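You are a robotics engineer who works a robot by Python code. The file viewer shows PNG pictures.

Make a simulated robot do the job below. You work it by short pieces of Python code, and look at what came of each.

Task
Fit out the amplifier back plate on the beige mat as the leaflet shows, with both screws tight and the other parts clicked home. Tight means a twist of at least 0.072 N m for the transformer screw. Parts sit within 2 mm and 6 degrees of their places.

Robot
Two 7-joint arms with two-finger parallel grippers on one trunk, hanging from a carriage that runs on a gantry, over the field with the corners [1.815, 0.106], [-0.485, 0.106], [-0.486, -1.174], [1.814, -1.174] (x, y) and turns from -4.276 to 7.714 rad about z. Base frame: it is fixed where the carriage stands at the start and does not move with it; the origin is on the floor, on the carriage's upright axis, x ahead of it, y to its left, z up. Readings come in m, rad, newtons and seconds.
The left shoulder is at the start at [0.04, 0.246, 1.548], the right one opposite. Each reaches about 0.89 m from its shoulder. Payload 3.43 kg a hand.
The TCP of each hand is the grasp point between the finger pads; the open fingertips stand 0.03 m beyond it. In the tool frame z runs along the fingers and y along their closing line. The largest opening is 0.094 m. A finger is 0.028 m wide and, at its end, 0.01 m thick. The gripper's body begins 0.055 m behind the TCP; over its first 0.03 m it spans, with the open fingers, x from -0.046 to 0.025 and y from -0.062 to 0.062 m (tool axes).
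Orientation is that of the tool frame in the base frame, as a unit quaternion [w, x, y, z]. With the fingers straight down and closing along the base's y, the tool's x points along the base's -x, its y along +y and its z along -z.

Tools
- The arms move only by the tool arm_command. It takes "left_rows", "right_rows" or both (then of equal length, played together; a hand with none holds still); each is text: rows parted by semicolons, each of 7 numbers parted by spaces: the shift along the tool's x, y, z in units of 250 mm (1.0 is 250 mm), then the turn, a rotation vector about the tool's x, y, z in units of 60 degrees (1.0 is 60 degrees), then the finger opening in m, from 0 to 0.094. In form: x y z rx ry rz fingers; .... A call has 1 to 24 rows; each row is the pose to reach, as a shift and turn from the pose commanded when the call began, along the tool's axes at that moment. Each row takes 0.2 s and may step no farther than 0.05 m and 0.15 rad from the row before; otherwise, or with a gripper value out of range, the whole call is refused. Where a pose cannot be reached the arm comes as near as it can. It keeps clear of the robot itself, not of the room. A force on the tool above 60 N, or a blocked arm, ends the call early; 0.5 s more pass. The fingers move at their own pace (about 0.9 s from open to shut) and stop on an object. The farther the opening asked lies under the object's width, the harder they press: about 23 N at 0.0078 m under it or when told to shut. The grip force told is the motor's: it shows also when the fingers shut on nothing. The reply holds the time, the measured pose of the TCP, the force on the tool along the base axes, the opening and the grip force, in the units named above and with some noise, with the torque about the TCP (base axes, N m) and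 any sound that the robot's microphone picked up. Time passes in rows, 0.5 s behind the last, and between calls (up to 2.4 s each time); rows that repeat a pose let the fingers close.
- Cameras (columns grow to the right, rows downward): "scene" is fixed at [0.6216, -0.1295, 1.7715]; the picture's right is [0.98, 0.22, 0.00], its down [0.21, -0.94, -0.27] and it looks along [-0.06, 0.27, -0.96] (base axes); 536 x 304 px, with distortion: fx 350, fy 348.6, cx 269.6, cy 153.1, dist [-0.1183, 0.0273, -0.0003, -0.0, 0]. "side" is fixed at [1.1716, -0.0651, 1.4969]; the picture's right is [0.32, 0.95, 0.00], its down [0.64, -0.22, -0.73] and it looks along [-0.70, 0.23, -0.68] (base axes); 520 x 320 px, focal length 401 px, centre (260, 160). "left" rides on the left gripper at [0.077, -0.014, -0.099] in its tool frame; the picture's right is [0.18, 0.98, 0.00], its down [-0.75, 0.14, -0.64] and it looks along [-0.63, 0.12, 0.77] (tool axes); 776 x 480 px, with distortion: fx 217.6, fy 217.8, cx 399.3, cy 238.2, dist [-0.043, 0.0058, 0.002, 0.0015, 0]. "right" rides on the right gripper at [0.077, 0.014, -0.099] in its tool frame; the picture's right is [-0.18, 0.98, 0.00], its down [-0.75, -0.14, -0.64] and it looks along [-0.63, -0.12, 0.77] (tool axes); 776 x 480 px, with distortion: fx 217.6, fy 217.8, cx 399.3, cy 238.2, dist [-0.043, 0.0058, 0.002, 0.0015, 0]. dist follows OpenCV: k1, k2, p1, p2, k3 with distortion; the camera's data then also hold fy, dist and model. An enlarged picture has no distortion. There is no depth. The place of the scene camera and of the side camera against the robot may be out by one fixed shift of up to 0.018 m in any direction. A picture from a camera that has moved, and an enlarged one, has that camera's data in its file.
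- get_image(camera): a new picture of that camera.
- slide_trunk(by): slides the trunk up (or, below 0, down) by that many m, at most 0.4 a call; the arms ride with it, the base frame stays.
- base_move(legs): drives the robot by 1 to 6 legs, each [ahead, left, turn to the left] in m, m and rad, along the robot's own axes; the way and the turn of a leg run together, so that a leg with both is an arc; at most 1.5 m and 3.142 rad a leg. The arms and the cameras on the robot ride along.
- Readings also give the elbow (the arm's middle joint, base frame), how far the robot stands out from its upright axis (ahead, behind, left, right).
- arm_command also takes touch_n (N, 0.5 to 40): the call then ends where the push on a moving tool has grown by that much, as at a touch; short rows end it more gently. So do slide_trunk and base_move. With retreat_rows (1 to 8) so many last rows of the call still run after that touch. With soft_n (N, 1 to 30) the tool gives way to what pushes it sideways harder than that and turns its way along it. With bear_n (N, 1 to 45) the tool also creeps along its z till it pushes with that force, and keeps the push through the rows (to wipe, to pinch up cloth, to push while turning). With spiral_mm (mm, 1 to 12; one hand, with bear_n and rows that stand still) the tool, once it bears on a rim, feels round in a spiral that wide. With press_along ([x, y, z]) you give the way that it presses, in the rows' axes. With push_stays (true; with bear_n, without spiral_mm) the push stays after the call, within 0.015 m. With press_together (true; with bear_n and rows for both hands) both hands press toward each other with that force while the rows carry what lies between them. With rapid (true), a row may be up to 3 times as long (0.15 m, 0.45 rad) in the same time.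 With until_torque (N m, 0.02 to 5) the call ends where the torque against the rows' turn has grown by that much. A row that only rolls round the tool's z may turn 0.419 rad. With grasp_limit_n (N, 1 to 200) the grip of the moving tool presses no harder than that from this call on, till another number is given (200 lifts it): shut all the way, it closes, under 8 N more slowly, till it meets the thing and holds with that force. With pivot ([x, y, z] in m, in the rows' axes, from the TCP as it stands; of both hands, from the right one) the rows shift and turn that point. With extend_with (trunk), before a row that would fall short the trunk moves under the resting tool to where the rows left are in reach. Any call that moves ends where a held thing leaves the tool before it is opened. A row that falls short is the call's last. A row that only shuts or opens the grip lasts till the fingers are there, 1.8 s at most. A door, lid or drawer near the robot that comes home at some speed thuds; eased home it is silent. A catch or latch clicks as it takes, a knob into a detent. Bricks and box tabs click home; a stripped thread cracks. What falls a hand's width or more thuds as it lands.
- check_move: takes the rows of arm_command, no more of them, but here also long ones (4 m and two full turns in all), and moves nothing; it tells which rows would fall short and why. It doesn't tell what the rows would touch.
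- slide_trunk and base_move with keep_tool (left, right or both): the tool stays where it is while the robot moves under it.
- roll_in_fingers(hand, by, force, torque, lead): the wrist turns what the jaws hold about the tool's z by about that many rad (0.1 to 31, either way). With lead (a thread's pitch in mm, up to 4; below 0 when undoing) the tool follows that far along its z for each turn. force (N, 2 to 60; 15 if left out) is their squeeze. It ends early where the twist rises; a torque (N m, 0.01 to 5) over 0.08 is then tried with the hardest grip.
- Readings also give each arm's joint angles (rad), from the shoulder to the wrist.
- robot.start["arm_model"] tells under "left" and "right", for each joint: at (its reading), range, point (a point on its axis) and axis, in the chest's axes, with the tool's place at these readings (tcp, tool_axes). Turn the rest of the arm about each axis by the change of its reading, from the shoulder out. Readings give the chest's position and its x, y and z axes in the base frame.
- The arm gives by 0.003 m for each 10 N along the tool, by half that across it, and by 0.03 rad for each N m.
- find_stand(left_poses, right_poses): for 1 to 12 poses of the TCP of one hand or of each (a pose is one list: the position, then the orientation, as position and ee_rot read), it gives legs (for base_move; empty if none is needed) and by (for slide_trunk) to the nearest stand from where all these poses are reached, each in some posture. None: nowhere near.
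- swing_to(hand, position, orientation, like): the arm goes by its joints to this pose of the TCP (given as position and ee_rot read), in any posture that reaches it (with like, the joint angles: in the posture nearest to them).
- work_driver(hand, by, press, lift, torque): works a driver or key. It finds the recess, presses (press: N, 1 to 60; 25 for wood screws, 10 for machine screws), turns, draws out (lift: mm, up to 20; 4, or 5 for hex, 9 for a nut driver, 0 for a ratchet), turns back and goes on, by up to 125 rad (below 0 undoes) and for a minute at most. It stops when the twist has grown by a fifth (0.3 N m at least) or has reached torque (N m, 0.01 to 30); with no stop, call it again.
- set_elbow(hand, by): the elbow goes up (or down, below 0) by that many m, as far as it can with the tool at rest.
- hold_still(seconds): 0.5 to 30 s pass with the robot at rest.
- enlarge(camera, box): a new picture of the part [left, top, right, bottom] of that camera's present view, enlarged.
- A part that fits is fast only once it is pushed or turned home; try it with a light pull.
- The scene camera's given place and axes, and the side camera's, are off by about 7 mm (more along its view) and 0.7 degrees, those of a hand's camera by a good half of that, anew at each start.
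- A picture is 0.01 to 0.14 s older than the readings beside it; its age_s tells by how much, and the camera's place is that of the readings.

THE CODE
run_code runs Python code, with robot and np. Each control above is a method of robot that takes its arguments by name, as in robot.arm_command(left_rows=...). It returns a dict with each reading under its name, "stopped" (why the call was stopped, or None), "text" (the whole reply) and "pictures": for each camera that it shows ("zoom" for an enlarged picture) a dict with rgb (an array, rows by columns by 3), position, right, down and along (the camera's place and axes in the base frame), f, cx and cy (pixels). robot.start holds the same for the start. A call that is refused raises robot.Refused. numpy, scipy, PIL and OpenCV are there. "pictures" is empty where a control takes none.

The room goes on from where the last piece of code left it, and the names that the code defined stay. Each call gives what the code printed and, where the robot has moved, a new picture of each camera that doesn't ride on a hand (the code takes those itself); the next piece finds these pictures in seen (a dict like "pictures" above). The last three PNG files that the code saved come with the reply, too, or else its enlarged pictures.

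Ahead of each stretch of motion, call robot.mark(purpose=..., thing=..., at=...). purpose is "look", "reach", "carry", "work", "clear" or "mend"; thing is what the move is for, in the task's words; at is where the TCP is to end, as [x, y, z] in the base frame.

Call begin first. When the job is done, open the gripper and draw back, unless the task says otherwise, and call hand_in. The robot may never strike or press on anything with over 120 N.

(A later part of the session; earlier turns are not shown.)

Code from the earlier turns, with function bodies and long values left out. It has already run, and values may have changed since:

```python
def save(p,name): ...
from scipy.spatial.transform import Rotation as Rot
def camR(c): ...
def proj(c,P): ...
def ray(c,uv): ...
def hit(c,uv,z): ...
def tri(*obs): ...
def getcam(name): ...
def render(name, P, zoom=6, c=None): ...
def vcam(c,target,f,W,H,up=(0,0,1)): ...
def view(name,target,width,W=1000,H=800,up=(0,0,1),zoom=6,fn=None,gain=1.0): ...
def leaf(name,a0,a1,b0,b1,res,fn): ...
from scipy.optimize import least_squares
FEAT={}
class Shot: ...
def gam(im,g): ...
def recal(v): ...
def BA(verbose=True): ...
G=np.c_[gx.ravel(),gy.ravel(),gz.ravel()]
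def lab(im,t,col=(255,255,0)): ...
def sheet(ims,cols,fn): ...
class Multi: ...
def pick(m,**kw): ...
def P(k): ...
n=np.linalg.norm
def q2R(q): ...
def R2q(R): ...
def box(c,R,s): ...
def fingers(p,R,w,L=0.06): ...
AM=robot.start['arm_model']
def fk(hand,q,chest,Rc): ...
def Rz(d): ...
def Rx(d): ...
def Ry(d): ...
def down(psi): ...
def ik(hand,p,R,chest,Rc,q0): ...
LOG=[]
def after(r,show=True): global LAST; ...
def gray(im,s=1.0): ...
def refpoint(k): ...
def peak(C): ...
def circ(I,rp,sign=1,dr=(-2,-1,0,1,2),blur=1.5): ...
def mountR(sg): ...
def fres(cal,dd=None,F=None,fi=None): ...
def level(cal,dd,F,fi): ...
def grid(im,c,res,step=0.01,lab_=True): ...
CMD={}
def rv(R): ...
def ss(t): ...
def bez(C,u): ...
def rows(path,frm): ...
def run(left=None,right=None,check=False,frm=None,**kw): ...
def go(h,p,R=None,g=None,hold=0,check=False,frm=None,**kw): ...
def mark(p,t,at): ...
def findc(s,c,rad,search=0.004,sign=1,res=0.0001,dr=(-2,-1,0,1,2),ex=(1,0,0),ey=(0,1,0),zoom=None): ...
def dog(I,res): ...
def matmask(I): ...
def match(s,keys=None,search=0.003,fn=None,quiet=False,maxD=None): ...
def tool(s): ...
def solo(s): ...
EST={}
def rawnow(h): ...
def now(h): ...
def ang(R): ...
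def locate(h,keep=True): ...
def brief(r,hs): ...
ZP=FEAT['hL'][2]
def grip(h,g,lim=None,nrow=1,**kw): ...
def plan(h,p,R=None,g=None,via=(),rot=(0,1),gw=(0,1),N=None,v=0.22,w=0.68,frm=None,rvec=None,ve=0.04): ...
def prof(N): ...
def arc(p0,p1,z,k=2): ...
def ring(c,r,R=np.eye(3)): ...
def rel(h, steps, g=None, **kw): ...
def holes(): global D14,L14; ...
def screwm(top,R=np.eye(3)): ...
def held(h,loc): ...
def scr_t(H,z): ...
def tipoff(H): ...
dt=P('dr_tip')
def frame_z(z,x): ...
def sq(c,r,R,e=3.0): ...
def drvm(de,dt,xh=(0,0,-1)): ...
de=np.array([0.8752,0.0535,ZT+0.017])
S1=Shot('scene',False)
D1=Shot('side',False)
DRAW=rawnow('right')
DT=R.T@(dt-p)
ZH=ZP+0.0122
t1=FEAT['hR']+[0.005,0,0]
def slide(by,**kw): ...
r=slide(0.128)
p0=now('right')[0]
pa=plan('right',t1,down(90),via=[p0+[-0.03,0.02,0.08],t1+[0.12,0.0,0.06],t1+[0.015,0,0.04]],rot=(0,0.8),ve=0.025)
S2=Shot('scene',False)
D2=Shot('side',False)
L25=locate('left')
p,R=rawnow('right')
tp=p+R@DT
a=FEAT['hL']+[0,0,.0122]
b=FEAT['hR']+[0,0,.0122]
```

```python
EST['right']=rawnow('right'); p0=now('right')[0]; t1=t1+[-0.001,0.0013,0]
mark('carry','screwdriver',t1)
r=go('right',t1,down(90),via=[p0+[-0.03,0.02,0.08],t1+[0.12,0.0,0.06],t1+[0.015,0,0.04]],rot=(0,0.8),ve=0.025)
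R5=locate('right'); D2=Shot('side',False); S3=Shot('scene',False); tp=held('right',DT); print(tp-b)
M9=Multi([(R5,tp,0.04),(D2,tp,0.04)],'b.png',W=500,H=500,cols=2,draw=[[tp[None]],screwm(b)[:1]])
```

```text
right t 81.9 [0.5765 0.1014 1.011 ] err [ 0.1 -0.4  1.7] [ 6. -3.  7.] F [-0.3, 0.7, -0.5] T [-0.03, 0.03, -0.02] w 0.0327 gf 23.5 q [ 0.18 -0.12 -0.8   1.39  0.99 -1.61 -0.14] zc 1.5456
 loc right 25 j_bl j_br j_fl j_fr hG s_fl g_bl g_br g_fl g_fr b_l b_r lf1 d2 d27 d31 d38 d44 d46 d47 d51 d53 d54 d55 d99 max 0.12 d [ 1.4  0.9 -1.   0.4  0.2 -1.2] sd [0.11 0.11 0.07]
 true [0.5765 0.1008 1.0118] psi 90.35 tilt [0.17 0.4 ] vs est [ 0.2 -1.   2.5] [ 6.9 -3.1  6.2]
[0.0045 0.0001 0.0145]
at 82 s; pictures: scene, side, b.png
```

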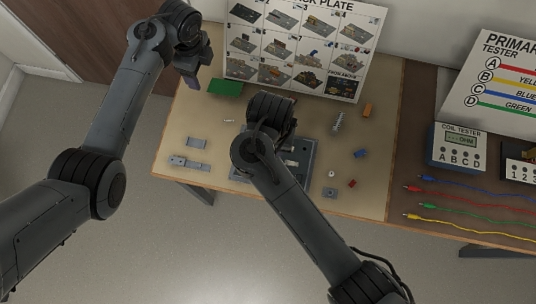

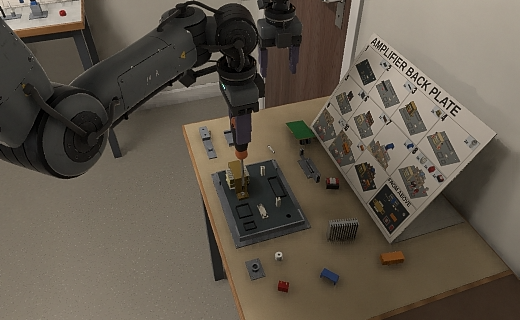

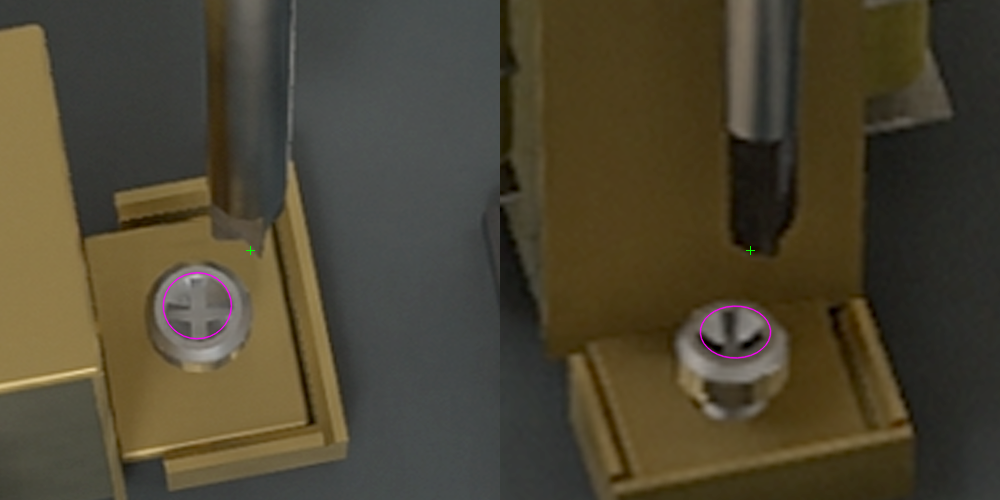

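```python
tp,e=M9.tri((248,240),(761,251)); hd,e2=M9.tri((199,307),(733,333)); print(tp-hd,e,hd-FEAT['hR'],e2)
p,R=now('right'); DT=R.T@(tp-p); print('DT',DT)
t2=hd+[0,0,0.0065]-down(90)@DT
r=go('right',t2,down(90),v=0.015)
R5=locate('right',False); D2=Shot('side',False); tp=held('right',DT); print(np.round((tp-hd)*1e3,2))
M9=Multi([(R5,tp,0.03),(D2,tp,0.03)],'b.png',W=400,H=400,cols=2,draw=[[tp[None]],screwm(hd)[:1]])
```

```text
[0.0044 0.0012 0.0141] [0.0, 0.0] [ 0.0001 -0.0002  0.0122] [0.0, 0.0]
DT [0.0006 0.0002 0.1909]
right t 83.0 [0.5725 0.1016 1.004 ] err [-0.2  0.7 -0.3] [-4.  4. -3.] F [-0.2, -0.2, -0.3] T [0.01, 0.0, -0.01] w 0.0327 gf 23.3 q [ 0.16 -0.16 -0.76  1.35  0.97 -1.58 -0.15] zc 1.5456
 loc right 22 j_bl j_fl j_fr g_bl g_br g_fl g_fr b_l b_r lf1 d2 d27 d31 d38 d44 d46 d47 d51 d53 d54 d55 d99 max 0.11 d [-0.5  0.6  0.3  1.3 -0.9 -0.7] sd [0.12 0.11 0.07]
 true [0.5718 0.1008 1.0035] psi 89.85 tilt [-0.19 -0.26] vs est [-1.  -0.1 -0.8] [-4.5  3.3 -2.7]
[-1.6  -0.92  5.75]
at 83 s; pictures: scene, side, b.png
```

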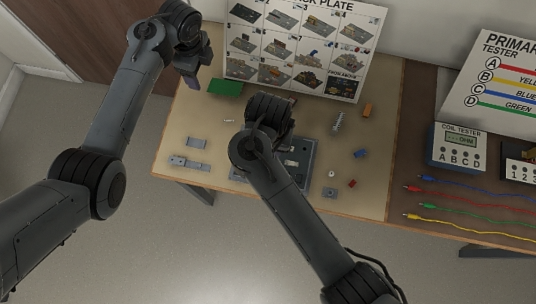

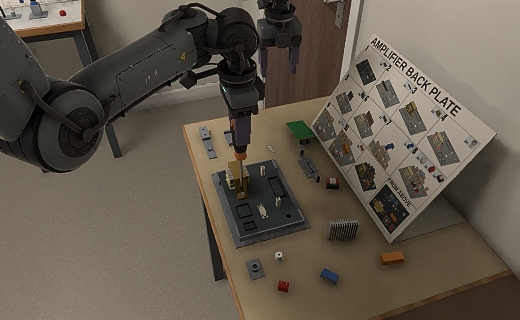

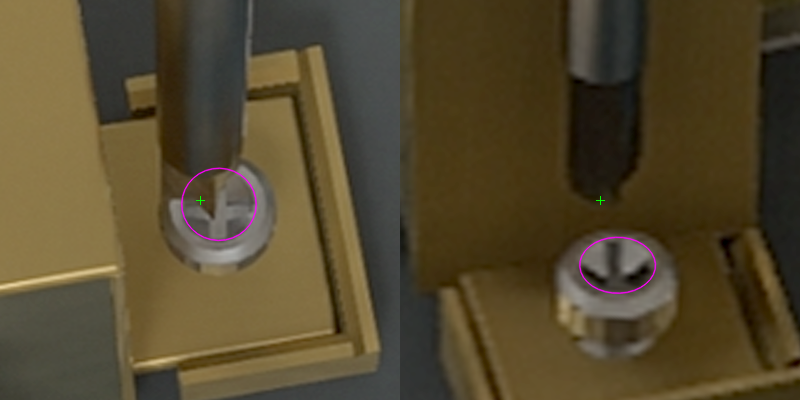

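```python
r=rel('right',[(0.8,0.4,-0.6),(1.3,0.7,-1.1)])
R5=locate('right',False); tp=held('right',DT); o=(tp-hd)*1e3; print(np.round(o,2))
if n(o[:2])<1.2:
    mark('work','transformer screw',now('right')[0]-[0,0,0.009])
    r=after(robot.work_driver(hand='right',by=45,press=10,lift=4,torque=0.12)); EST.pop('right'); CMD.pop('right')
    R6=locate('right'); D2=Shot('side',False); tp=held('right',DT); print(np.round((tp-FEAT['hR'])*1e3,2),ang(now('right')[1]))
    M9=Multi([(R6,hd-[0,0,.003],0.03),(D2,hd-[0,0,.003],0.03)],'b.png',W=450,H=450,cols=2,draw=[[tp[None]],screwm(FEAT['hR']+[0,0,.0094])[1:3]])
```

```text
right t 83.6 [0.5719 0.1024 1.0026] err [-1.1  0.9  0.2] [ 1.  3. -0.] F [0.0, -0.1, -0.5] T [-0.02, 0.01, -0.02] w 0.0327 gf 23.3 q [ 0.16 -0.16 -0.75  1.35  0.96 -1.57 -0.15] zc 1.5456
 loc right 22 j_bl j_fl j_fr g_bl g_br g_fl g_fr b_l b_r lf1 d2 d27 d31 d38 d44 d46 d47 d51 d53 d54 d55 d99 max 0.16 d [-0.4  2.5  1.2 -0.7 -0.6  0. ] sd [0.12 0.11 0.07]
 true [0.573  0.1023 1.0022] psi 89.83 tilt [-0.2  -0.26] vs est [-0.   0.8 -0.2] [-0.   0.2 -0.2]
[-0.35  0.58  4.48]
time: 117.1
left_position: [0.361, 0.2599, 1.0025]
left_ee_rot: [0.0, 0.047, 0.999, -0.001]
left_wrist_force: [-0.2, -0.1, 0.3]
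left_wrist_torque: [0.03, -0.03, 0.0]
left_grip_width: 0.0641
left_grip_force: 0.1
left_joint angles: [0.457, 0.028, -0.044, 1.028, -0.469, -1.475, -1.218]
left_elbow: [0.3376, -0.0894, 1.2557]
right_position: [0.5787, 0.1031, 0.9936]
right_ee_rot: [-0.008, -0.588, 0.809, -0.001]
right_wrist_force: [0.4, 1.7, -1.2]
right_wrist_torque: [0.32, 0.01, 0.01]
right_grip_width: 0.0325
right_grip_force: 22.6
right_joint angles: [0.147, -0.182, -0.698, 1.325, 0.958, -1.538, 0.122]
right_elbow: [0.7603, -0.1738, 1.2246]
the right upper arm leant on something, up to 70 N
trunk travel left (down, up): [-0.779, 0.002]
robot x, y, heading: [0.6019, -0.2943, 1.622]
stands out: [0.618, 0.094, 0.318, 0.313]
chest position: [0.6019, -0.294, 1.5453]
chest axes: [[-0.0483, 0.9988, 0.0003], [-0.9988, -0.0483, 0.0], [0.0, -0.0003, 1.0]]
hardest press of base, trunk or arm so far: 69 N
stops so far: 1
stopped: the arm was blocked; the commanded pose is now the measured one
turned: 5.044
 loc right 19 j_bl j_fl j_fr s_bl s_fl g_bl g_br g_fl g_fr lf0 lf3 d26 d38 d46 d47 d51 d54 d55 d99 max 0.10 d [-1.2  0.1  2.   0.7 -0.  -0.9] sd [0.11 0.1  0.08]
[2.59 1.17 7.95] psi 71.95 tilt [-0.63 -0.66]
at 117 s; hardest press of base, trunk or arm so far: 69 N; pictures: scene, side, b.png
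```

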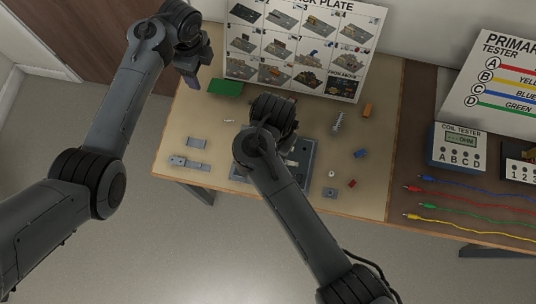

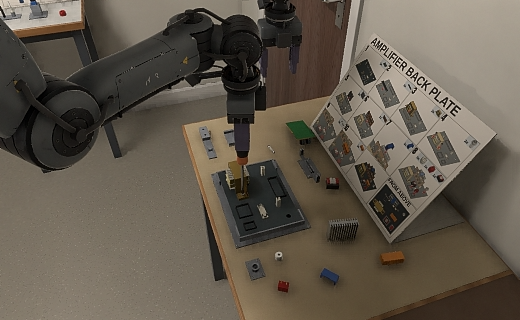

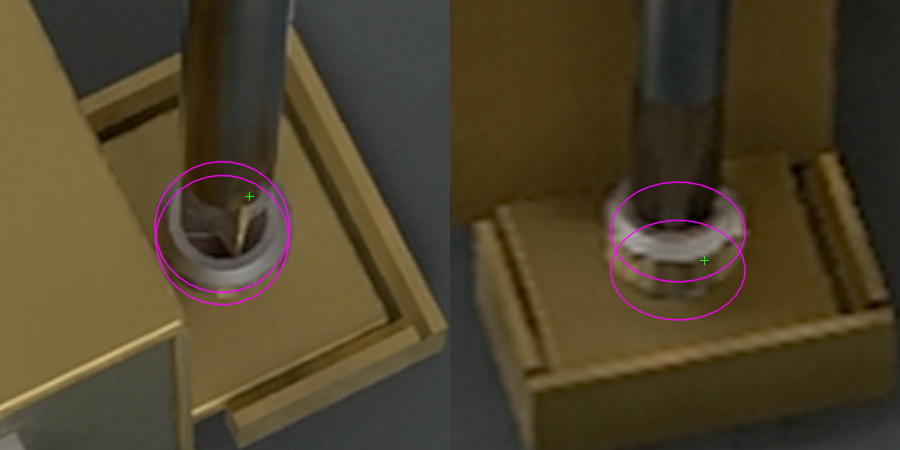

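```python
def ik3(hand,p,R,chest,Rc,q0,j3):
    lo,hi=np.array(AM[hand]['range']).T
    def f(q):
        pp,RR,_=fk(hand,q,chest,Rc); return np.r_[(pp-p)*10,rv(RR@R.T)*2,(q[2]-j3)]
    s=least_squares(f,np.clip(q0,lo+1e-3,hi-1e-3),bounds=(lo,hi)); return s.x,n(s.fun[:6])
qn=np.array(LAST['right_joint angles']); Rc=Rz(92.8)
for bx in(0.602,0.42,0.36,0.30):
    for k in('hR','hL'):
        out=[]
        for j3 in(-0.8,-0.5,-0.24,0):
            q,e=ik3('right',np.r_[FEAT[k][:2],0.995],down(90),np.array([bx,-0.294,1.545]),Rc,qn,j3); out.append(str(np.round(q[[0,1,2,4,5]],2)))
        print(bx,k,' '.join(out))
for x in LOG:
    print(x['time'],np.round(x['left_joint angles'][:3],2),np.round(x['right_joint angles'][:3],2),end=' | ')
save(L25.c,'a.png'); save(R6.c,'b.png')
```

```text
0.602 hR [ 0.16 -0.16 -0.77  0.95 -1.56] [ 0.17 -0.09 -0.5  -0.75 -1.56] [ 0.14 -0.4  -0.45  1.34 -1.3 ] [ 0.12 -0.4  -0.41  1.27 -1.31]
0.602 hL [ 0.22 -0.27 -0.78  0.61 -1.51] [ 0.31 -0.2  -0.6  -0.76 -1.51] [ 0.31 -0.24 -0.5  -0.87 -1.54] [ 0.31 -0.27 -0.39 -1.   -1.58]
0.42 hR [ 0.14  0.16 -0.7   1.47 -1.77] [ 0.06  0.04 -0.5   1.41 -1.63] [-0.11  0.03 -0.24  0.12 -1.6 ] [-0.05 -0.04 -0.   -0.93 -1.61]
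0.42 hL [ 0.17  0.   -0.75  1.47 -1.68] [-0.01  0.02 -0.5   0.41 -1.6 ] [ 0.01 -0.03 -0.24 -0.77 -1.6 ] [ 0.12 -0.13 -0.05 -1.47 -1.68]
0.36 hR [ 0.12  0.26 -0.64  1.47 -1.82] [ 0.06  0.14 -0.46  1.47 -1.72] [-0.08  0.05 -0.24  0.82 -1.61] [-0.14 -0.01 -0.   -0.17 -1.6 ]
0.36 hL [ 0.15  0.13 -0.72  1.47 -1.75] [ 0.02  0.04 -0.5   1.13 -1.62] [-0.1   0.02 -0.24 -0.06 -1.6 ] [ 0.01 -0.05 -0.   -1.21 -1.62]
0.3 hR [ 0.1   0.33 -0.57  1.47 -1.86] [ 0.06  0.23 -0.39  1.47 -1.78] [ 0.03  0.11 -0.22  1.47 -1.68] [-0.12  0.02 -0.    0.53 -1.61]
0.3 hL [ 0.13  0.23 -0.66  1.47 -1.8 ] [ 0.06  0.11 -0.47  1.47 -1.7 ] [-0.1   0.05 -0.24  0.62 -1.61] [-0.13 -0.01 -0.   -0.36 -1.6 ]
4.4 [0.36 0.04 0.32] [ 0.32 -0.08 -0.24] | 6.6 [0.36 0.04 0.32] [ 0.32 -0.08 -0.24] | 10.2 [0.19 0.08 0.04] [-0.73  0.37 -0.18] | 11.4 [ 0.23  0.16 -0.12] [-0.73  0.36 -0.18] | 12.9 [ 0.26  0.16 -0.14] [-0.73  0.36 -0.18] | 15.0 [ 0.23  0.13 -0.2 ] [-0.73  0.36 -0.18] | 16.7 [ 0.24  0.13 -0.22] [-0.73  0.36 -0.18] | 17.6 [ 0.24  0.13 -0.21] [-0.73  0.37 -0.18] | 20.1 [ 0.14 -0.   -0.45] [-0.73  0.36 -0.18] | 21.7 [ 0.16  0.   -0.48] [-0.73  0.36 -0.18] | 23.0 [ 0.16  0.02 -0.5 ] [-0.73  0.36 -0.18] | 24.0 [ 0.16  0.02 -0.5 ] [-0.73  0.36 -0.18] | 27.7 [0.57 0.16 0.03] [-0.73  0.36 -0.18] | 29.8 [0.29 0.1  0.16] [-0.73  0.37 -0.18] | 31.3 [0.31 0.15 0.09] [-0.73  0.37 -0.18] | 32.3 [0.31 0.15 0.09] [-0.73  0.37 -0.18] | 35.9 [ 0.04 -0.03 -0.46] [-0.73  0.36 -0.18] | 37.7 [ 0.04 -0.02 -0.47] [-0.73  0.36 -0.18] | 39.0 [ 0.04 -0.02 -0.47] [-0.73  0.37 -0.18] | 39.8 [ 0.04 -0.02 -0.47] [-0.73  0.36 -0.18] | 43.5 [ 0.32  0.1  -0.18] [-0.73  0.36 -0.18] | 45.0 [ 0.34  0.11 -0.23] [-0.73  0.36 -0.18] | 46.1 [ 0.34  0.11 -0.22] [-0.73  0.36 -0.18] | 49.2 [ 0.15 -0.11 -0.42] [-0.73  0.37 -0.18] | 50.6 [ 0.2  -0.04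 -0.54] [-0.73  0.36 -0.18] | 51.4 [ 0.21 -0.04 -0.55] [-0.73  0.36 -0.18] | 53.1 [ 0.21 -0.03 -0.56] [-0.73  0.36 -0.18] | 54.4 [ 0.21 -0.03 -0.56] [-0.73  0.36 -0.18] | 55.2 [ 0.21 -0.03 -0.56] [-0.73  0.36 -0.18] | 59.3 [0.04 0.06 0.24] [-0.73  0.36 -0.18] | 60.7 [0.04 0.09 0.21] [-0.73  0.36 -0.18] | 61.6 [0.04 0.08 0.21] [-0.73  0.36 -0.18] | 62.7 [0.04 0.08 0.21] [-0.73  0.36 -0.18] | 65.6 [ 0.02  0.01 -0.33] [-0.73  0.36 -0.18] | 66.5 [ 0.02  0.02 -0.34] [-0.73  0.36 -0.18] | 67.4 [ 0.02  0.02 -0.34] [-0.73  0.36 -0.18] | 69.0 [ 0.03  0.02 -0.35] [-0.73  0.36 -0.18] | 69.9 [ 0.03  0.02 -0.35] [-0.73  0.36 -0.18] | 70.7 [ 0.03  0.02 -0.35] [-0.73  0.36 -0.18] | 73.5 [ 0.47  0.04 -0.05] [-0.38  0.14 -0.2 ] | 74.6 [ 0.46  0.04 -0.05] [-0.38  0.14 -0.2 ] | 75.7 [ 0.46  0.04 -0.05] [-0.38  0.14 -0.2 ] | 77.8 [ 0.46  0.03 -0.04] [-0.38  0.14 -0.21] | 81.9 [ 0.46  0.03 -0.04] [ 0.18 -0.12 -0.8 ] | 83.0 [ 0.46  0.03 -0.04] [ 0.16 -0.16 -0.76] | 83.6 [ 0.46  0.03 -0.04] [ 0.16 -0.16 -0.75] | 117.1 [ 0.46  0.03 -0.04] [ 0.15 -0.18 -0.7 ] |
at 117 s; hardest press of base, trunk or arm so far: 69 N; pictures: a.png, b.png
```

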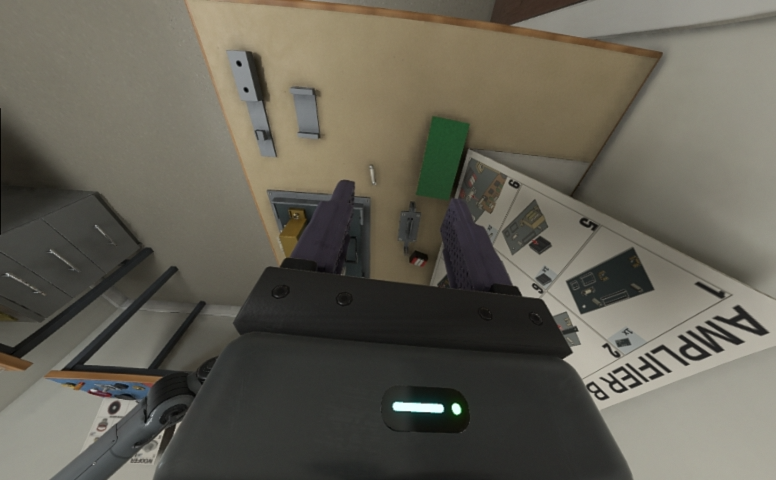

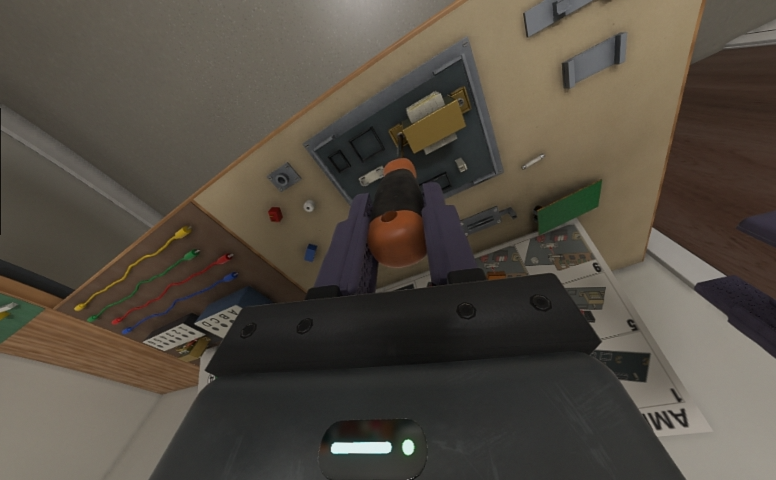

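```python
p0=now('right')[0]; t1=np.array([0.586,0.101,1.04])
mark('mend','transformer screw',t1)
pa=plan('right',t1,down(80),via=[p0+[-0.001,-0.001,0.02]],v=0.05,rot=(0.25,1)); run(right=pa,check=True)
```

```text
7 rows: every row is in reach
at 117 s; hardest press of base, trunk or arm so far: 69 N; pictures: scene, side
```

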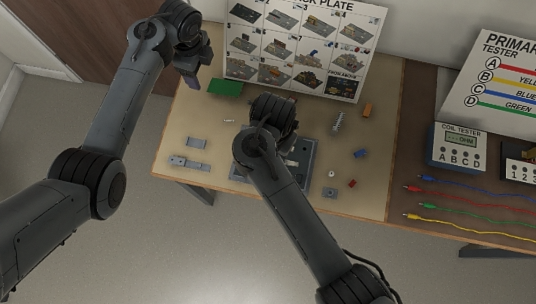

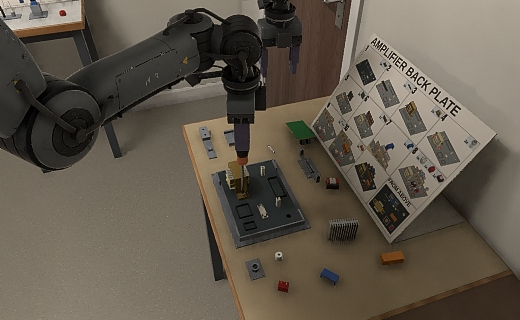

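```python
r=run(right=pa)
assert not r['stopped']
r=after(robot.base_move(legs=[[0.0,0.225,0.0]],keep_tool='right')); EST.clear(); CMD.clear()
R6=locate('right'); D2=Shot('side',False); tp=held('right',DT); print(np.round((tp-FEAT['hR'])*1e3,2),ang(now('right')[1]))
M9=Multi([(R6,tp,0.03),(D2,tp,0.03),(R6,hd-[0,0,.002],0.03),(D2,hd-[0,0,.002],0.03)],'b.png',W=380,H=380,cols=4,draw=[[tp[None]],screwm(hd)[:1]])
```

```text
right t 118.8 [0.5871 0.1005 1.0399] err [ 1.1 -0.5 -0.1] [-13.   5.  -4.] F [0.3, 0.6, -1.6] T [0.01, 0.0, -0.01] w 0.0325 gf 23.4 q [ 0.22 -0.04 -0.86  1.5   0.97 -1.75  0.11] zc 1.5454
  >> None | hardest press of base, trunk or arm so far: 69 N / stops so far: 1
time: 121.8
left_position: [0.2452, 0.2541, 1.0021]
left_ee_rot: [0.001, 0.047, 0.999, -0.001]
left_wrist_force: [-0.4, -0.3, -0.7]
left_wrist_torque: [-0.02, -0.02, -0.02]
left_grip_width: 0.0641
left_grip_force: 0.0
left_joint angles: [0.457, 0.028, -0.044, 1.028, -0.469, -1.475, -1.22]
left_elbow: [0.2194, -0.0962, 1.2518]
right_position: [0.5923, 0.1004, 1.0407]
right_ee_rot: [-0.002, -0.64, 0.768, -0.006]
right_wrist_force: [0.0, -0.1, -1.1]
right_wrist_torque: [0.01, 0.01, 0.03]
right_grip_width: 0.0325
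right_grip_force: 23.4
right_joint angles: [0.093, 0.143, -0.654, 1.703, 0.937, -1.789, -0.051]
right_elbow: [0.7563, -0.1937, 1.2125]
trunk travel left (down, up): [-0.779, 0.002]
robot x, y, heading: [0.4874, -0.2978, 1.618]
stands out: [0.617, 0.094, 0.317, 0.346]
chest position: [0.4861, -0.2991, 1.5457]
chest axes: [[-0.0483, 0.9988, 0.0], [-0.9988, -0.0483, -0.0002], [-0.0002, 0.0, 1.0]]
hardest press of base, trunk or arm so far: 69 N
stops so far: 1
cut short: leg 1
 loc right 21 j_bl j_fl j_fr s_bl s_fl g_bl g_br g_fl g_fr b_r lf0 lf1 lf5 d38 d46 d47 d51 d52 d54 d55 d99 max 0.12 d [-0.7  3.   0.6  0.6  0.9 -1.7] sd [0.14 0.12 0.08]
[19.38 -2.83 54.75] psi 79.63 tilt [ 0.23 -0.65]
at 122 s; hardest press of base, trunk or arm so far: 69 N; pictures: scene, side, b.png
```

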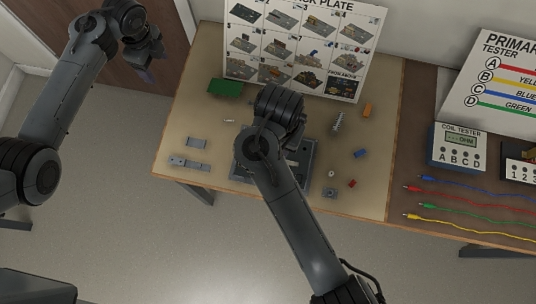

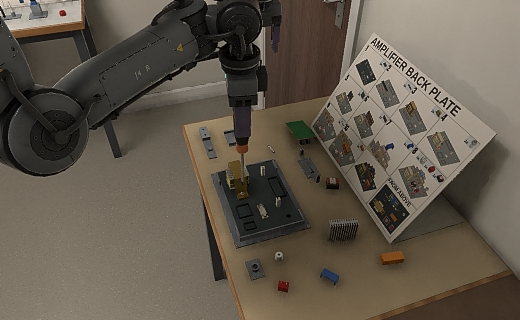

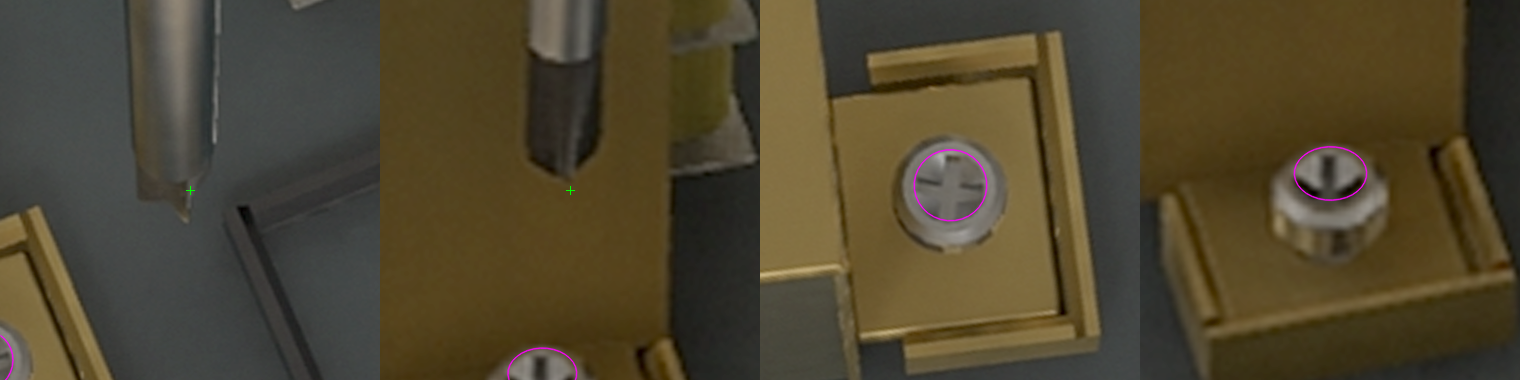

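```python
tp,e=M9.tri((175,199),(565,178)); hd,e2=M9.tri((951,188),(1329,178)); print(tp-hd,e,hd-FEAT['hR'],e2)
p,R=now('right'); DT=R.T@(tp-p); print('DT',DT)
def upright(psi):
    R=down(psi); return Rot.align_vectors([[0,0,-1.]],[R@(DT-[0.001,0,0])])[0].as_matrix()@R
Ru=upright(80); t2=hd+[0.0005,0,0.007]-Ru@DT
q,e=ik3('right',t2,Ru,np.array(LAST['chest position']),np.array(LAST['chest axes']).T,np.array(LAST['right_joint angles']),-0.58); print(q,e)
mark('carry','screwdriver',t2)
r=go('right',t2,Ru,via=[t2+[0.006,0,0.015]],v=0.06,ve=0.015)
R5=locate('right',False); D2=Shot('side',False); tp=held('right',DT); o=(tp-hd)*1e3; print(np.round(o,2))
M9=Multi([(R5,tp,0.03),(D2,tp,0.03)],'b.png',W=350,H=350,cols=2,draw=[[tp[None]],screwm(hd)[:1]])
```

```text
[ 0.0178 -0.0026  0.043 ] [0.1, 0.1] [ 0.0002 -0.0003  0.0117] [0.0, 0.0]
DT [0.001  0.0015 0.191 ]
[ 0.0457  0.0366 -0.58    1.5948  0.8107 -1.6401 -0.0082] 1.3018031749404121e-13
right t 123.2 [0.5725 0.1    1.0045] err [-0.7 -1.2  0.2] [-0. -0.  3.] F [-0.6, 0.3, -1.4] T [0.01, -0.02, 0.01] w 0.0325 gf 23.6 q [ 0.06  0.04 -0.61  1.58  0.92 -1.65 -0.09] zc 1.5457
  >> None | hardest press of base, trunk or arm so far: 69 N / stops so far: 1
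 loc right 21 j_bl j_fl j_fr s_bl s_fl g_bl g_br g_fl g_fr b_l b_r lf1 lf5 d38 d46 d47 d51 d52 d54 d55 d99 max 0.11 d [-0.   2.4  0.8  0.9 -0.5 -0.1] sd [0.12 0.1  0.07]
 true [0.5722 0.1002 1.0041] psi 80.10 tilt [ 0.58 -0.14] vs est [-1.  -1.  -0.1] [-1.1 -2.2  1.8]
[-0.12 -1.17  6.88]
at 123 s; hardest press of base, trunk or arm so far: 69 N; pictures: scene, side, b.png
```

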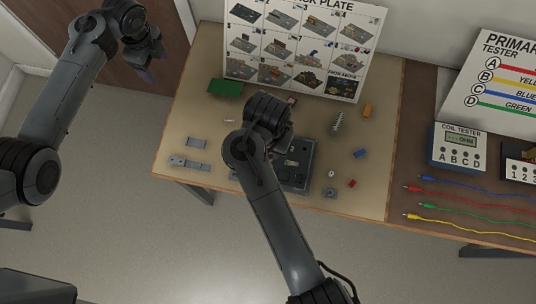

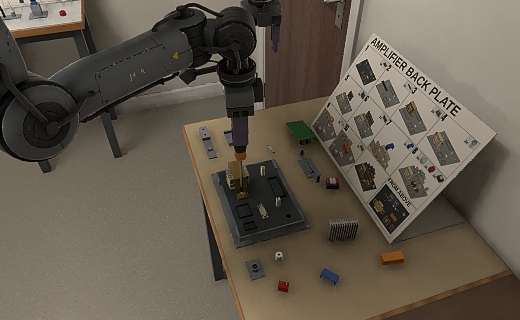

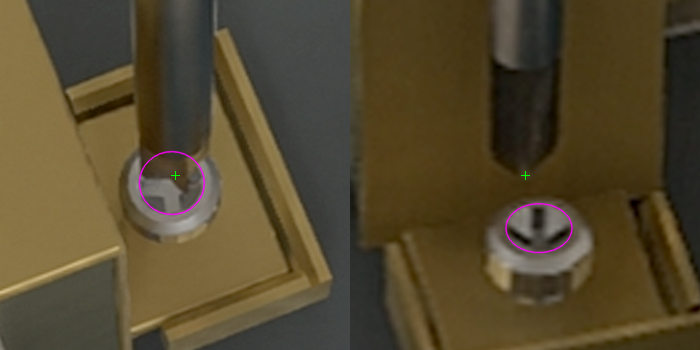

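```python
def rollcheck():
    return [robot.check_move(right_rows='; '.join('0 0 0 0 0 %.2f 0'%(s*a) for a in np.arange(0.25,2.01,0.25)))['text'] for s in(1,-1)]
rc=rollcheck(); print(rc)
def drive(k,by=45,torque=0.12):
    global M9,R6,D2
    mark('work','transformer screw',now('right')[0]-[0,0,0.009])
    r=after(robot.work_driver(hand='right',by=by,press=10,lift=4,torque=torque),False); EST.pop('right',0); CMD.pop('right',0); brief(r,['right'])
    R6=locate('right',False); D2=Shot('side',False) if k=='hR' else locate('left',False); tp=held('right',DT); print(np.round((tp-FEAT[k])*1e3,2),ang(now('right')[1]))
    c=FEAT[k]+[0,0,.009]; M9=Multi([(R6,c,0.03),(D2,c,0.03)],'b.png',W=400,H=400,cols=2,draw=[[tp[None]],screwm(FEAT[k]+[0,0,.0094])[1:3]]); return r
if all('every row' in x for x in rc):
    r=rel('right',[(0.05,0.45,-1.0),(0.1,0.75,-1.8)])
    R5=locate('right',False); tp=held('right',DT); o=(tp-hd)*1e3; print(np.round(o,2))
    if n(o[:2])<1.2: r=drive('hR')
```

```text
['every row is in reach', 'every row is in reach']
right t 123.8 [0.5723 0.1027 1.0019] err [-0.   1.8 -0.4] [0. 1. 1.] F [0.0, 0.3, -1.3] T [-0.01, -0.01, 0.01] w 0.0325 gf 23.5 q [ 0.06  0.03 -0.6   1.57  0.91 -1.64 -0.1 ] zc 1.5457
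  >> None | hardest press of base, trunk or arm so far: 69 N / stops so far: 1
 loc right 20 j_bl j_fl j_fr s_bl s_fl g_bl g_br g_fl g_fr b_r lf1 lf5 d38 d46 d47 d51 d52 d54 d55 d99 max 0.11 d [ 0.5  0.  -0.4  1.3 -0.3 -0.3] sd [0.12 0.11 0.07]
 true [0.5717 0.1021 1.0019] psi 80.12 tilt [ 0.56 -0.14] vs est [-0.6  1.1 -0.5] [0.  0.3 0.3]
[-0.63  0.72  4.6 ]
right t 182.6 [0.5751 0.0959 0.9972]  F [-0.5, -0.3, -1.5] T [-0.02, -0.02, -0.04] w 0.0315 gf 22.4 q [ 0.14 -0.03 -0.63  1.43  1.48 -1.65  2.28] zc 1.5465
  >> None | hardest press of base, trunk or arm so far: 69 N / stops so far: 1 / turned: 17.925
 loc right 17 j_bl j_fl j_fr hG g_bl g_br g_fl g_fr b_l b_r d46 d47 d51 d53 d54 d55 d99 max 0.24 d [-3.   1.9 -0.7 -0.7  0.3 -0.4] sd [0.13 0.19 0.07]
 true [0.5753 0.0964 0.9973] psi -86.67 tilt [-0.25 -1.08] vs est [0.2 0.5 0. ] [ 2.9  0.6 -1.3]
[ 3.55 -6.59 11.74] psi -86.67 tilt [-0.25 -1.08]
at 183 s; hardest press of base, trunk or arm so far: 69 N; pictures: scene, side, b.png
```

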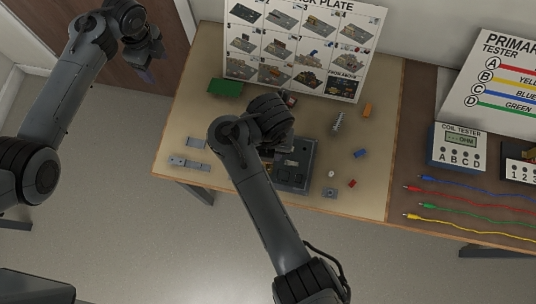

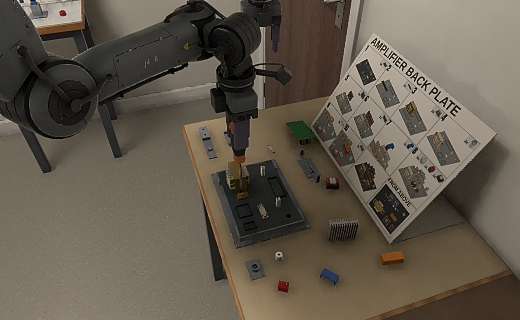

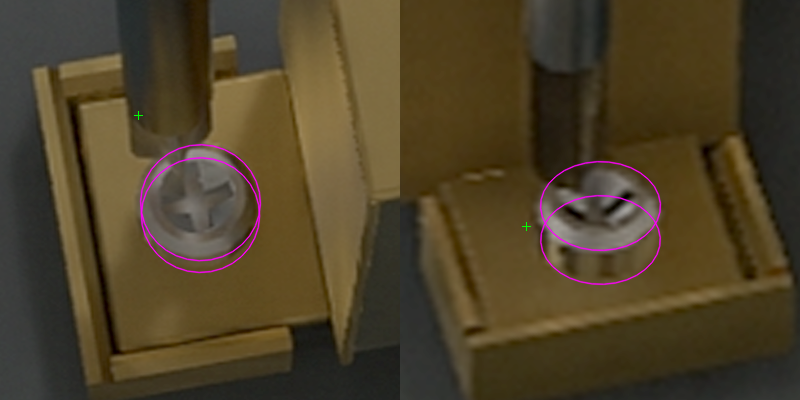

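```python
print(LAST['text'])
c=FEAT['hR']+[0,0,.012]; S3=Shot('scene',False)
M9=Multi([(R6,c,0.02),(D2,c+[0,0,.004],0.025)],'b.png',W=600,H=600,cols=2,gain=1.9)
```

```text
time: 182.6
left_position: [0.245, 0.254, 1.0022]
left_ee_rot: [0.0, 0.047, 0.999, -0.001]
left_wrist_force: [0.1, 1.2, 0.3]
left_wrist_torque: [0.0, 0.01, -0.01]
left_grip_width: 0.0641
left_grip_force: 0.0
left_joint angles: [0.457, 0.03, -0.045, 1.023, -0.468, -1.47, -1.22]
left_elbow: [0.2181, -0.0954, 1.2578]
right_position: [0.574, 0.0958, 0.9975]
right_ee_rot: [0.006, 0.686, 0.727, -0.009]
right_wrist_force: [-0.5, -0.3, -1.5]
right_wrist_torque: [-0.02, -0.02, -0.04]
right_grip_width: 0.0315
right_grip_force: 22.4
right_joint angles: [0.143, -0.033, -0.634, 1.428, 1.48, -1.646, 2.285]
right_elbow: [0.6966, -0.1779, 1.2162]
trunk travel left (down, up): [-0.779, 0.002]
robot x, y, heading: [0.4873, -0.2978, 1.618]
stands out: [0.617, 0.094, 0.318, 0.313]
chest position: [0.4853, -0.2989, 1.5465]
chest axes: [[-0.0484, 0.9988, -0.0001], [-0.9988, -0.0484, -0.0001], [-0.0001, 0.0001, 1.0]]
hardest press of base, trunk or arm so far: 69 N
stops so far: 1
turned: 17.925
at 183 s; hardest press of base, trunk or arm so far: 69 N; pictures: b.png
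```

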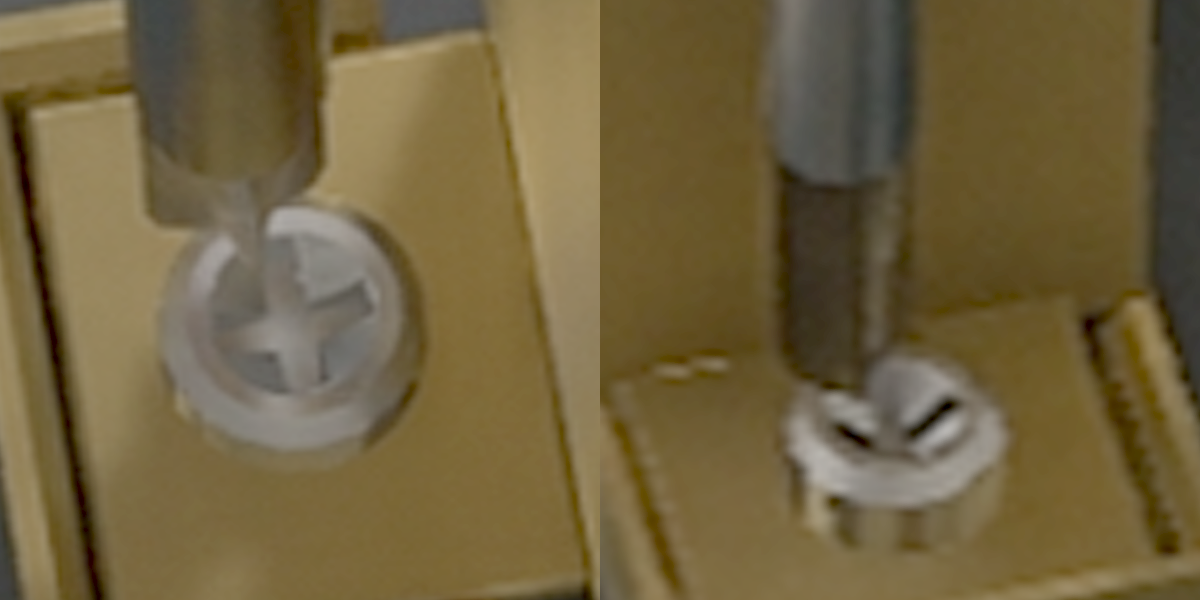

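```python
tp,e=M9.tri((238,222),(843,392)); hd,e2=M9.tri((290,318),(895,412)); print(tp-hd,e,hd-FEAT['hR'],e2)
p,R=now('right'); DT=R.T@(tp-p); print('DT',DT)
Ru=down(-89); t2=hd+[0,0,0.0045]-Ru@DT
mark('work','transformer screw',t2)
r=go('right',t2,Ru,v=0.012)
R5=locate('right',False); tp=held('right',DT); o=(tp-hd)*1e3; print(np.round(o,2))
if n(o[:2])<1.4 and o[2]>2.5: r=drive('hR',by=20)
```

```text
[ 0.0013 -0.0026  0.0034] [0.0, 0.0] [ 0.0003 -0.0002  0.0094] [0.1, 0.1]
DT [ 0.0048 -0.0002  0.1899]
right t 183.5 [0.5711 0.0963 0.9987] err [-1.8  0.8  0.4] [-5. -0.  5.] F [0.4, -0.2, -1.4] T [-0.02, 0.02, -0.03] w 0.0315 gf 22.8 q [ 0.13 -0.02 -0.65  1.46  1.41 -1.63  2.4 ] zc 1.5471
  >> None | hardest press of base, trunk or arm so far: 69 N / stops so far: 1
 loc right 16 j_bl j_fl j_fr hG g_bl g_br g_fl g_fr b_l b_r d46 d47 d51 d53 d55 d99 max 0.26 d [-3.4 -0.2 -0.7  0.9  0.6 -1.1] sd [0.14 0.2  0.08]
 true [0.5715 0.0969 0.9994] psi -88.72 tilt [ 0.07 -0.12] vs est [-1.5  1.5  1.1] [-2.1 -1.2  4.9]
[-1.27  1.06  5.61]
at 183 s; hardest press of base, trunk or arm so far: 69 N; pictures: scene, side, 1636_zoom.png, 1637_zoom.png, 1638_zoom.png
```

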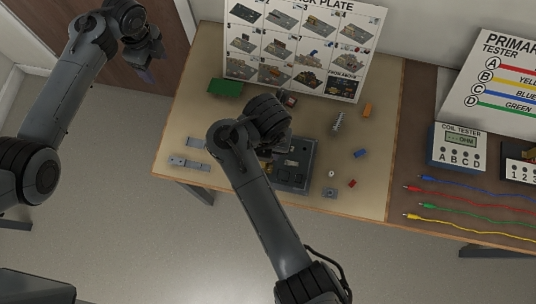

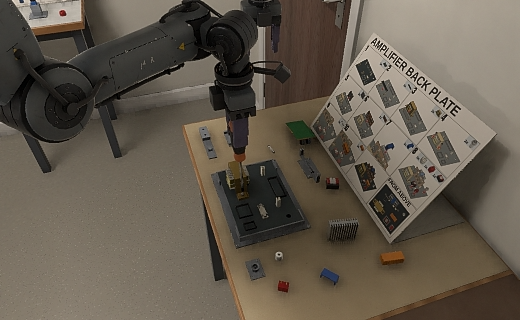

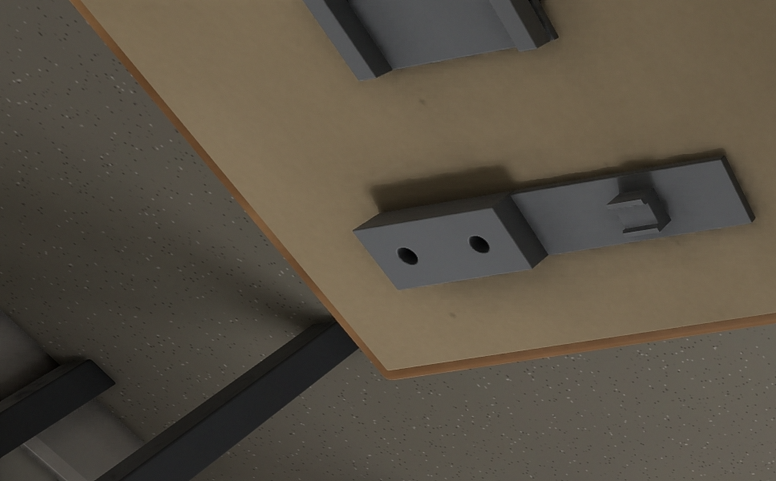

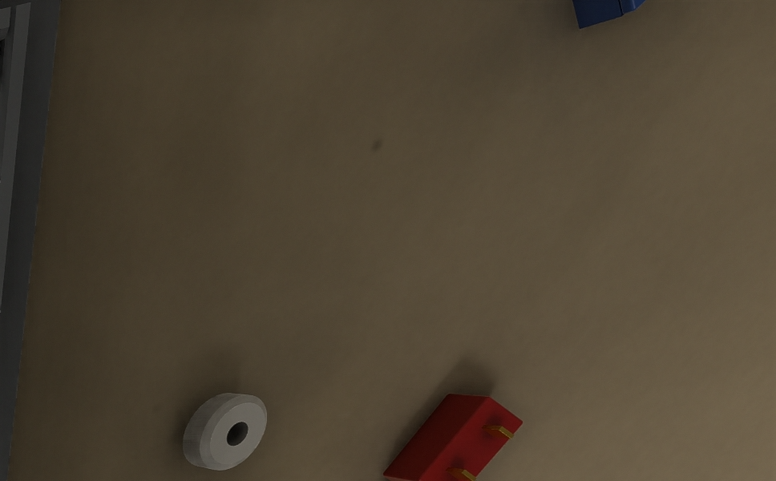

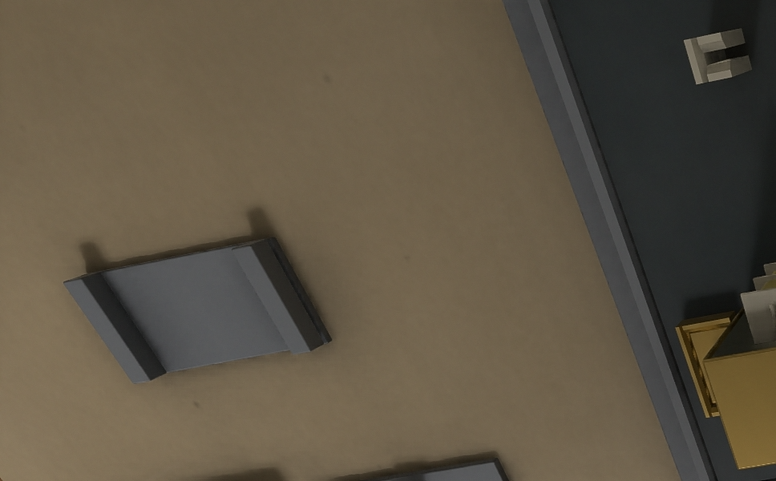

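```python
r=rel('right',[(0.5,-0.4,-0.6),(0.9,-0.7,-1.0)])
R5=locate('right',False); tp=held('right',DT); o=(tp-hd)*1e3; print(np.round(o,2))
if n(o[:2])<1.4 and o[2]>2.5: r=drive('hR',by=20)
else: save(R5.c,'b.png')
```

```text
right t 184.3 [0.5727 0.0944 0.998 ] err [ 0.3 -1.8 -0.4] [-4. -1. -1.] F [0.4, -0.2, -1.0] T [0.01, 0.06, 0.04] w 0.0315 gf 22.5 q [ 0.11 -0.02 -0.63  1.48  1.33 -1.62  2.47] zc 1.5476
  >> None | hardest press of base, trunk or arm so far: 69 N / stops so far: 1
 loc right 17 j_bl j_fl j_fr hG g_bl g_br g_fl g_fr b_l b_r d46 d47 d51 d53 d54 d55 d99 max 0.22 d [-3.4  0.1  0.   0.2 -0.1  0.1] sd [0.13 0.2  0.07]
 true [0.5733 0.0954 0.9976] psi -88.75 tilt [ 0.16 -0.18] vs est [ 0.9 -0.8 -0.9] [-1.1 -1.7 -0.5]
[ 0.83 -0.63  3.75]
right t 209.5 [0.5733 0.0974 0.99  ]  F [-0.3, -0.8, 0.0] T [-0.01, -0.02, 0.01] w 0.031 gf 23.0 q [ 0.06 -0.   -0.58  1.51  0.98 -1.6   1.78] zc 1.5481
  >> the twist has grown | hardest press of base, trunk or arm so far: 69 N / stops so far: 1 / turned: 1.676 / stopped: the twist has grown
 loc right 17 j_br j_fl hG g_bl g_br lf5 lf6 d0 d2 d26 d28 d31 d38 d42 d44 d46 d54 max 0.39 d [-0.7  0.3  0.6  0.4  0.2 -1. ] sd [0.13 0.14 0.14]
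 true [0.5734 0.0986 0.99  ] psi -32.32 tilt [ 0.89 -0.91] vs est [0.  1.2 0.1] [-0.   1.4  0.1]
[-0.26 -2.53  5.52] psi -32.32 tilt [ 0.89 -0.91]
at 210 s; hardest press of base, trunk or arm so far: 69 N; pictures: scene, side, b.png
```

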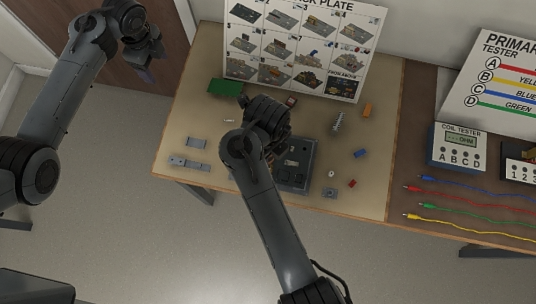

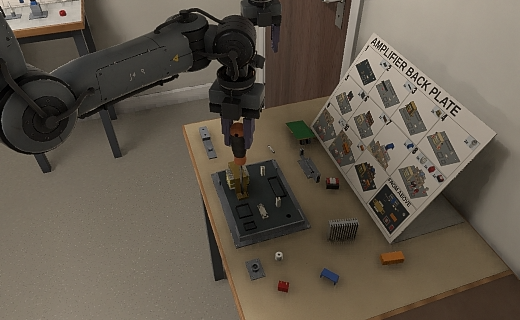

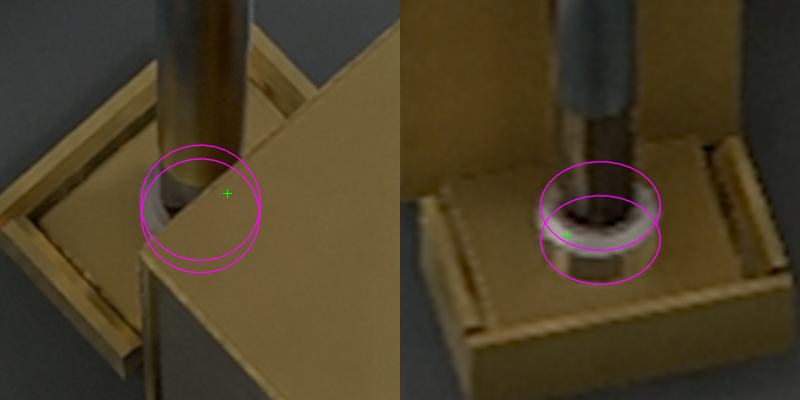

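```python
def twistcheck(k,lim=0.10,amax=0.32):
    p,R=now('right'); c=FEAT[k].copy(); pa=[(p,R,0.0)]*3
    for a in np.arange(0.02,amax+1e-6,0.02):
        Q=Rz(-np.degrees(a)); pa.append((c+Q@(p-c),Q@R,0.0))
    mark('work','transformer screw',p)
    r=run(right=pa,bear_n=10,until_torque=lim); print('turned',rv(rawnow('right')[1]@R.T)); return r
r=twistcheck('hR')
D2=Shot('side',False); c=FEAT['hR']+[0,0,.009]; M9=Multi([(D2,c,0.03)],'b.png',W=400,H=400,cols=1)
```

```text
right t 211.4 [0.573  0.0983 0.9899] err [ 0.3 -0.1 -0.1] [ -3.   2. 275.] F [0.2, -0.2, 0.0] T [-0.05, -0.01, 0.08] w 0.031 gf 22.9 q [ 0.07 -0.01 -0.58  1.5   1.   -1.61  1.81] zc 1.5481
  >> stopped in row 7 (right hand): the torque grew by the amount asked; the commanded pose is now the measured one | hardest press of base, trunk or arm so far: 69 N / stops so far: 1 / stopped in row 7 (right hand): the torque grew by the amount asked; the commanded pose is now the measured one
turned [-0.0036  0.001  -0.0454]
at 211 s; hardest press of base, trunk or arm so far: 69 N; pictures: scene, side, b.png
```

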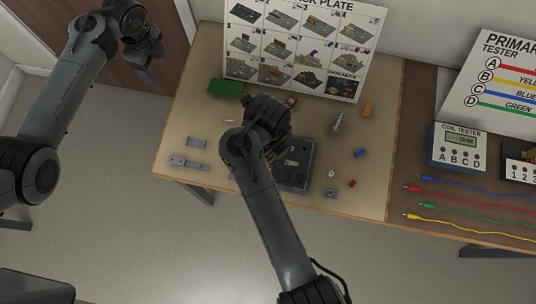

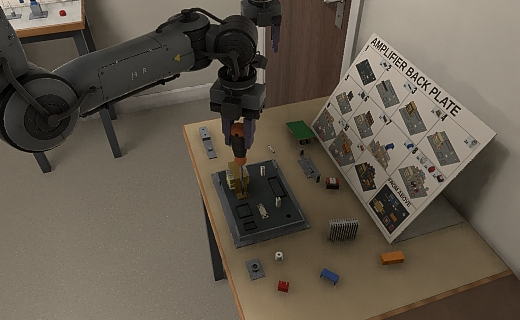

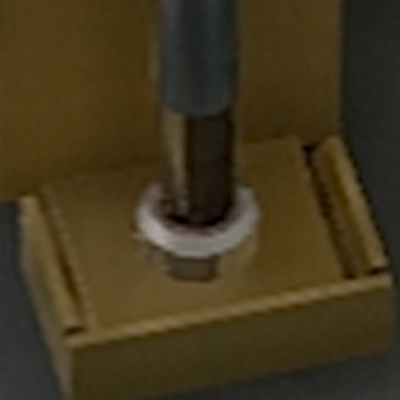

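```python
p0,R_=now('right'); mark('carry','screwdriver',[0.496,0.1,1.003])
r=go('right',p0+[0.001,0,0.056],Rz(2.5)@R_,via=[p0+[0,0,0.02]],rot=(0,0.15),v=0.08)
assert not r['stopped']
r=after(robot.base_move(legs=[[0.004,0.088,0.0]]),False); EST.clear(); CMD.clear(); brief(r,['right']); EST.clear(); print(r['robot x, y, heading'])
R6=locate('right'); D2=Shot('side',False); tp=held('right',DT); print(np.round((tp-FEAT['hL'])*1e3,2),ang(now('right')[1]))
hd=FEAT['hL']+[0,-0.0006,0.0122]
M9=Multi([(R6,tp,0.025),(D2,tp,0.025),(R6,hd-[0,0,.002],0.03),(D2,FEAT['hR']+[0,0,.008],0.03)],'b.png',W=380,H=380,cols=4,gain=1.8,draw=[[tp[None]],screwm(hd)[:1]])
```

```text
right t 213.1 [0.5745 0.0988 1.0451] err [ 0.5  0.6 -0.8] [-2.  2. -6.] F [0.0, 0.2, -1.1] T [0.03, -0.04, -0.03] w 0.031 gf 23.1 q [ 0.15  0.15 -0.75  1.67  1.03 -1.83  1.91] zc 1.5475
  >> None | hardest press of base, trunk or arm so far: 69 N / stops so far: 1
right t 214.6 [0.4857 0.0981 1.0447]  F [0.4, -0.6, -0.5] T [-0.04, 0.01, 0.04] w 0.031 gf 23.2 q [ 0.15  0.15 -0.75  1.67  1.03 -1.82  1.91] zc 1.5484
  >> None | hardest press of base, trunk or arm so far: 69 N / stops so far: 1
[0.3969, -0.2973, 1.621]
 loc right 26 j_bl j_br j_fl hG s_br s_fl s_fr g_bl g_br g_fl g_fr b_l b_r lf4 lf5 lf7 d2 d26 d28 d38 d42 d44 d46 d47 d53 d99 max 0.18 d [-0.7  0.7  1.6  0.9 -1.2 -1.1] sd [0.11 0.13 0.1 ]
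[-12.29  -2.34  60.39] psi -32.67 tilt [ 0.74 -1.1 ]
at 215 s; hardest press of base, trunk or arm so far: 69 N; pictures: scene, side, b.png
```

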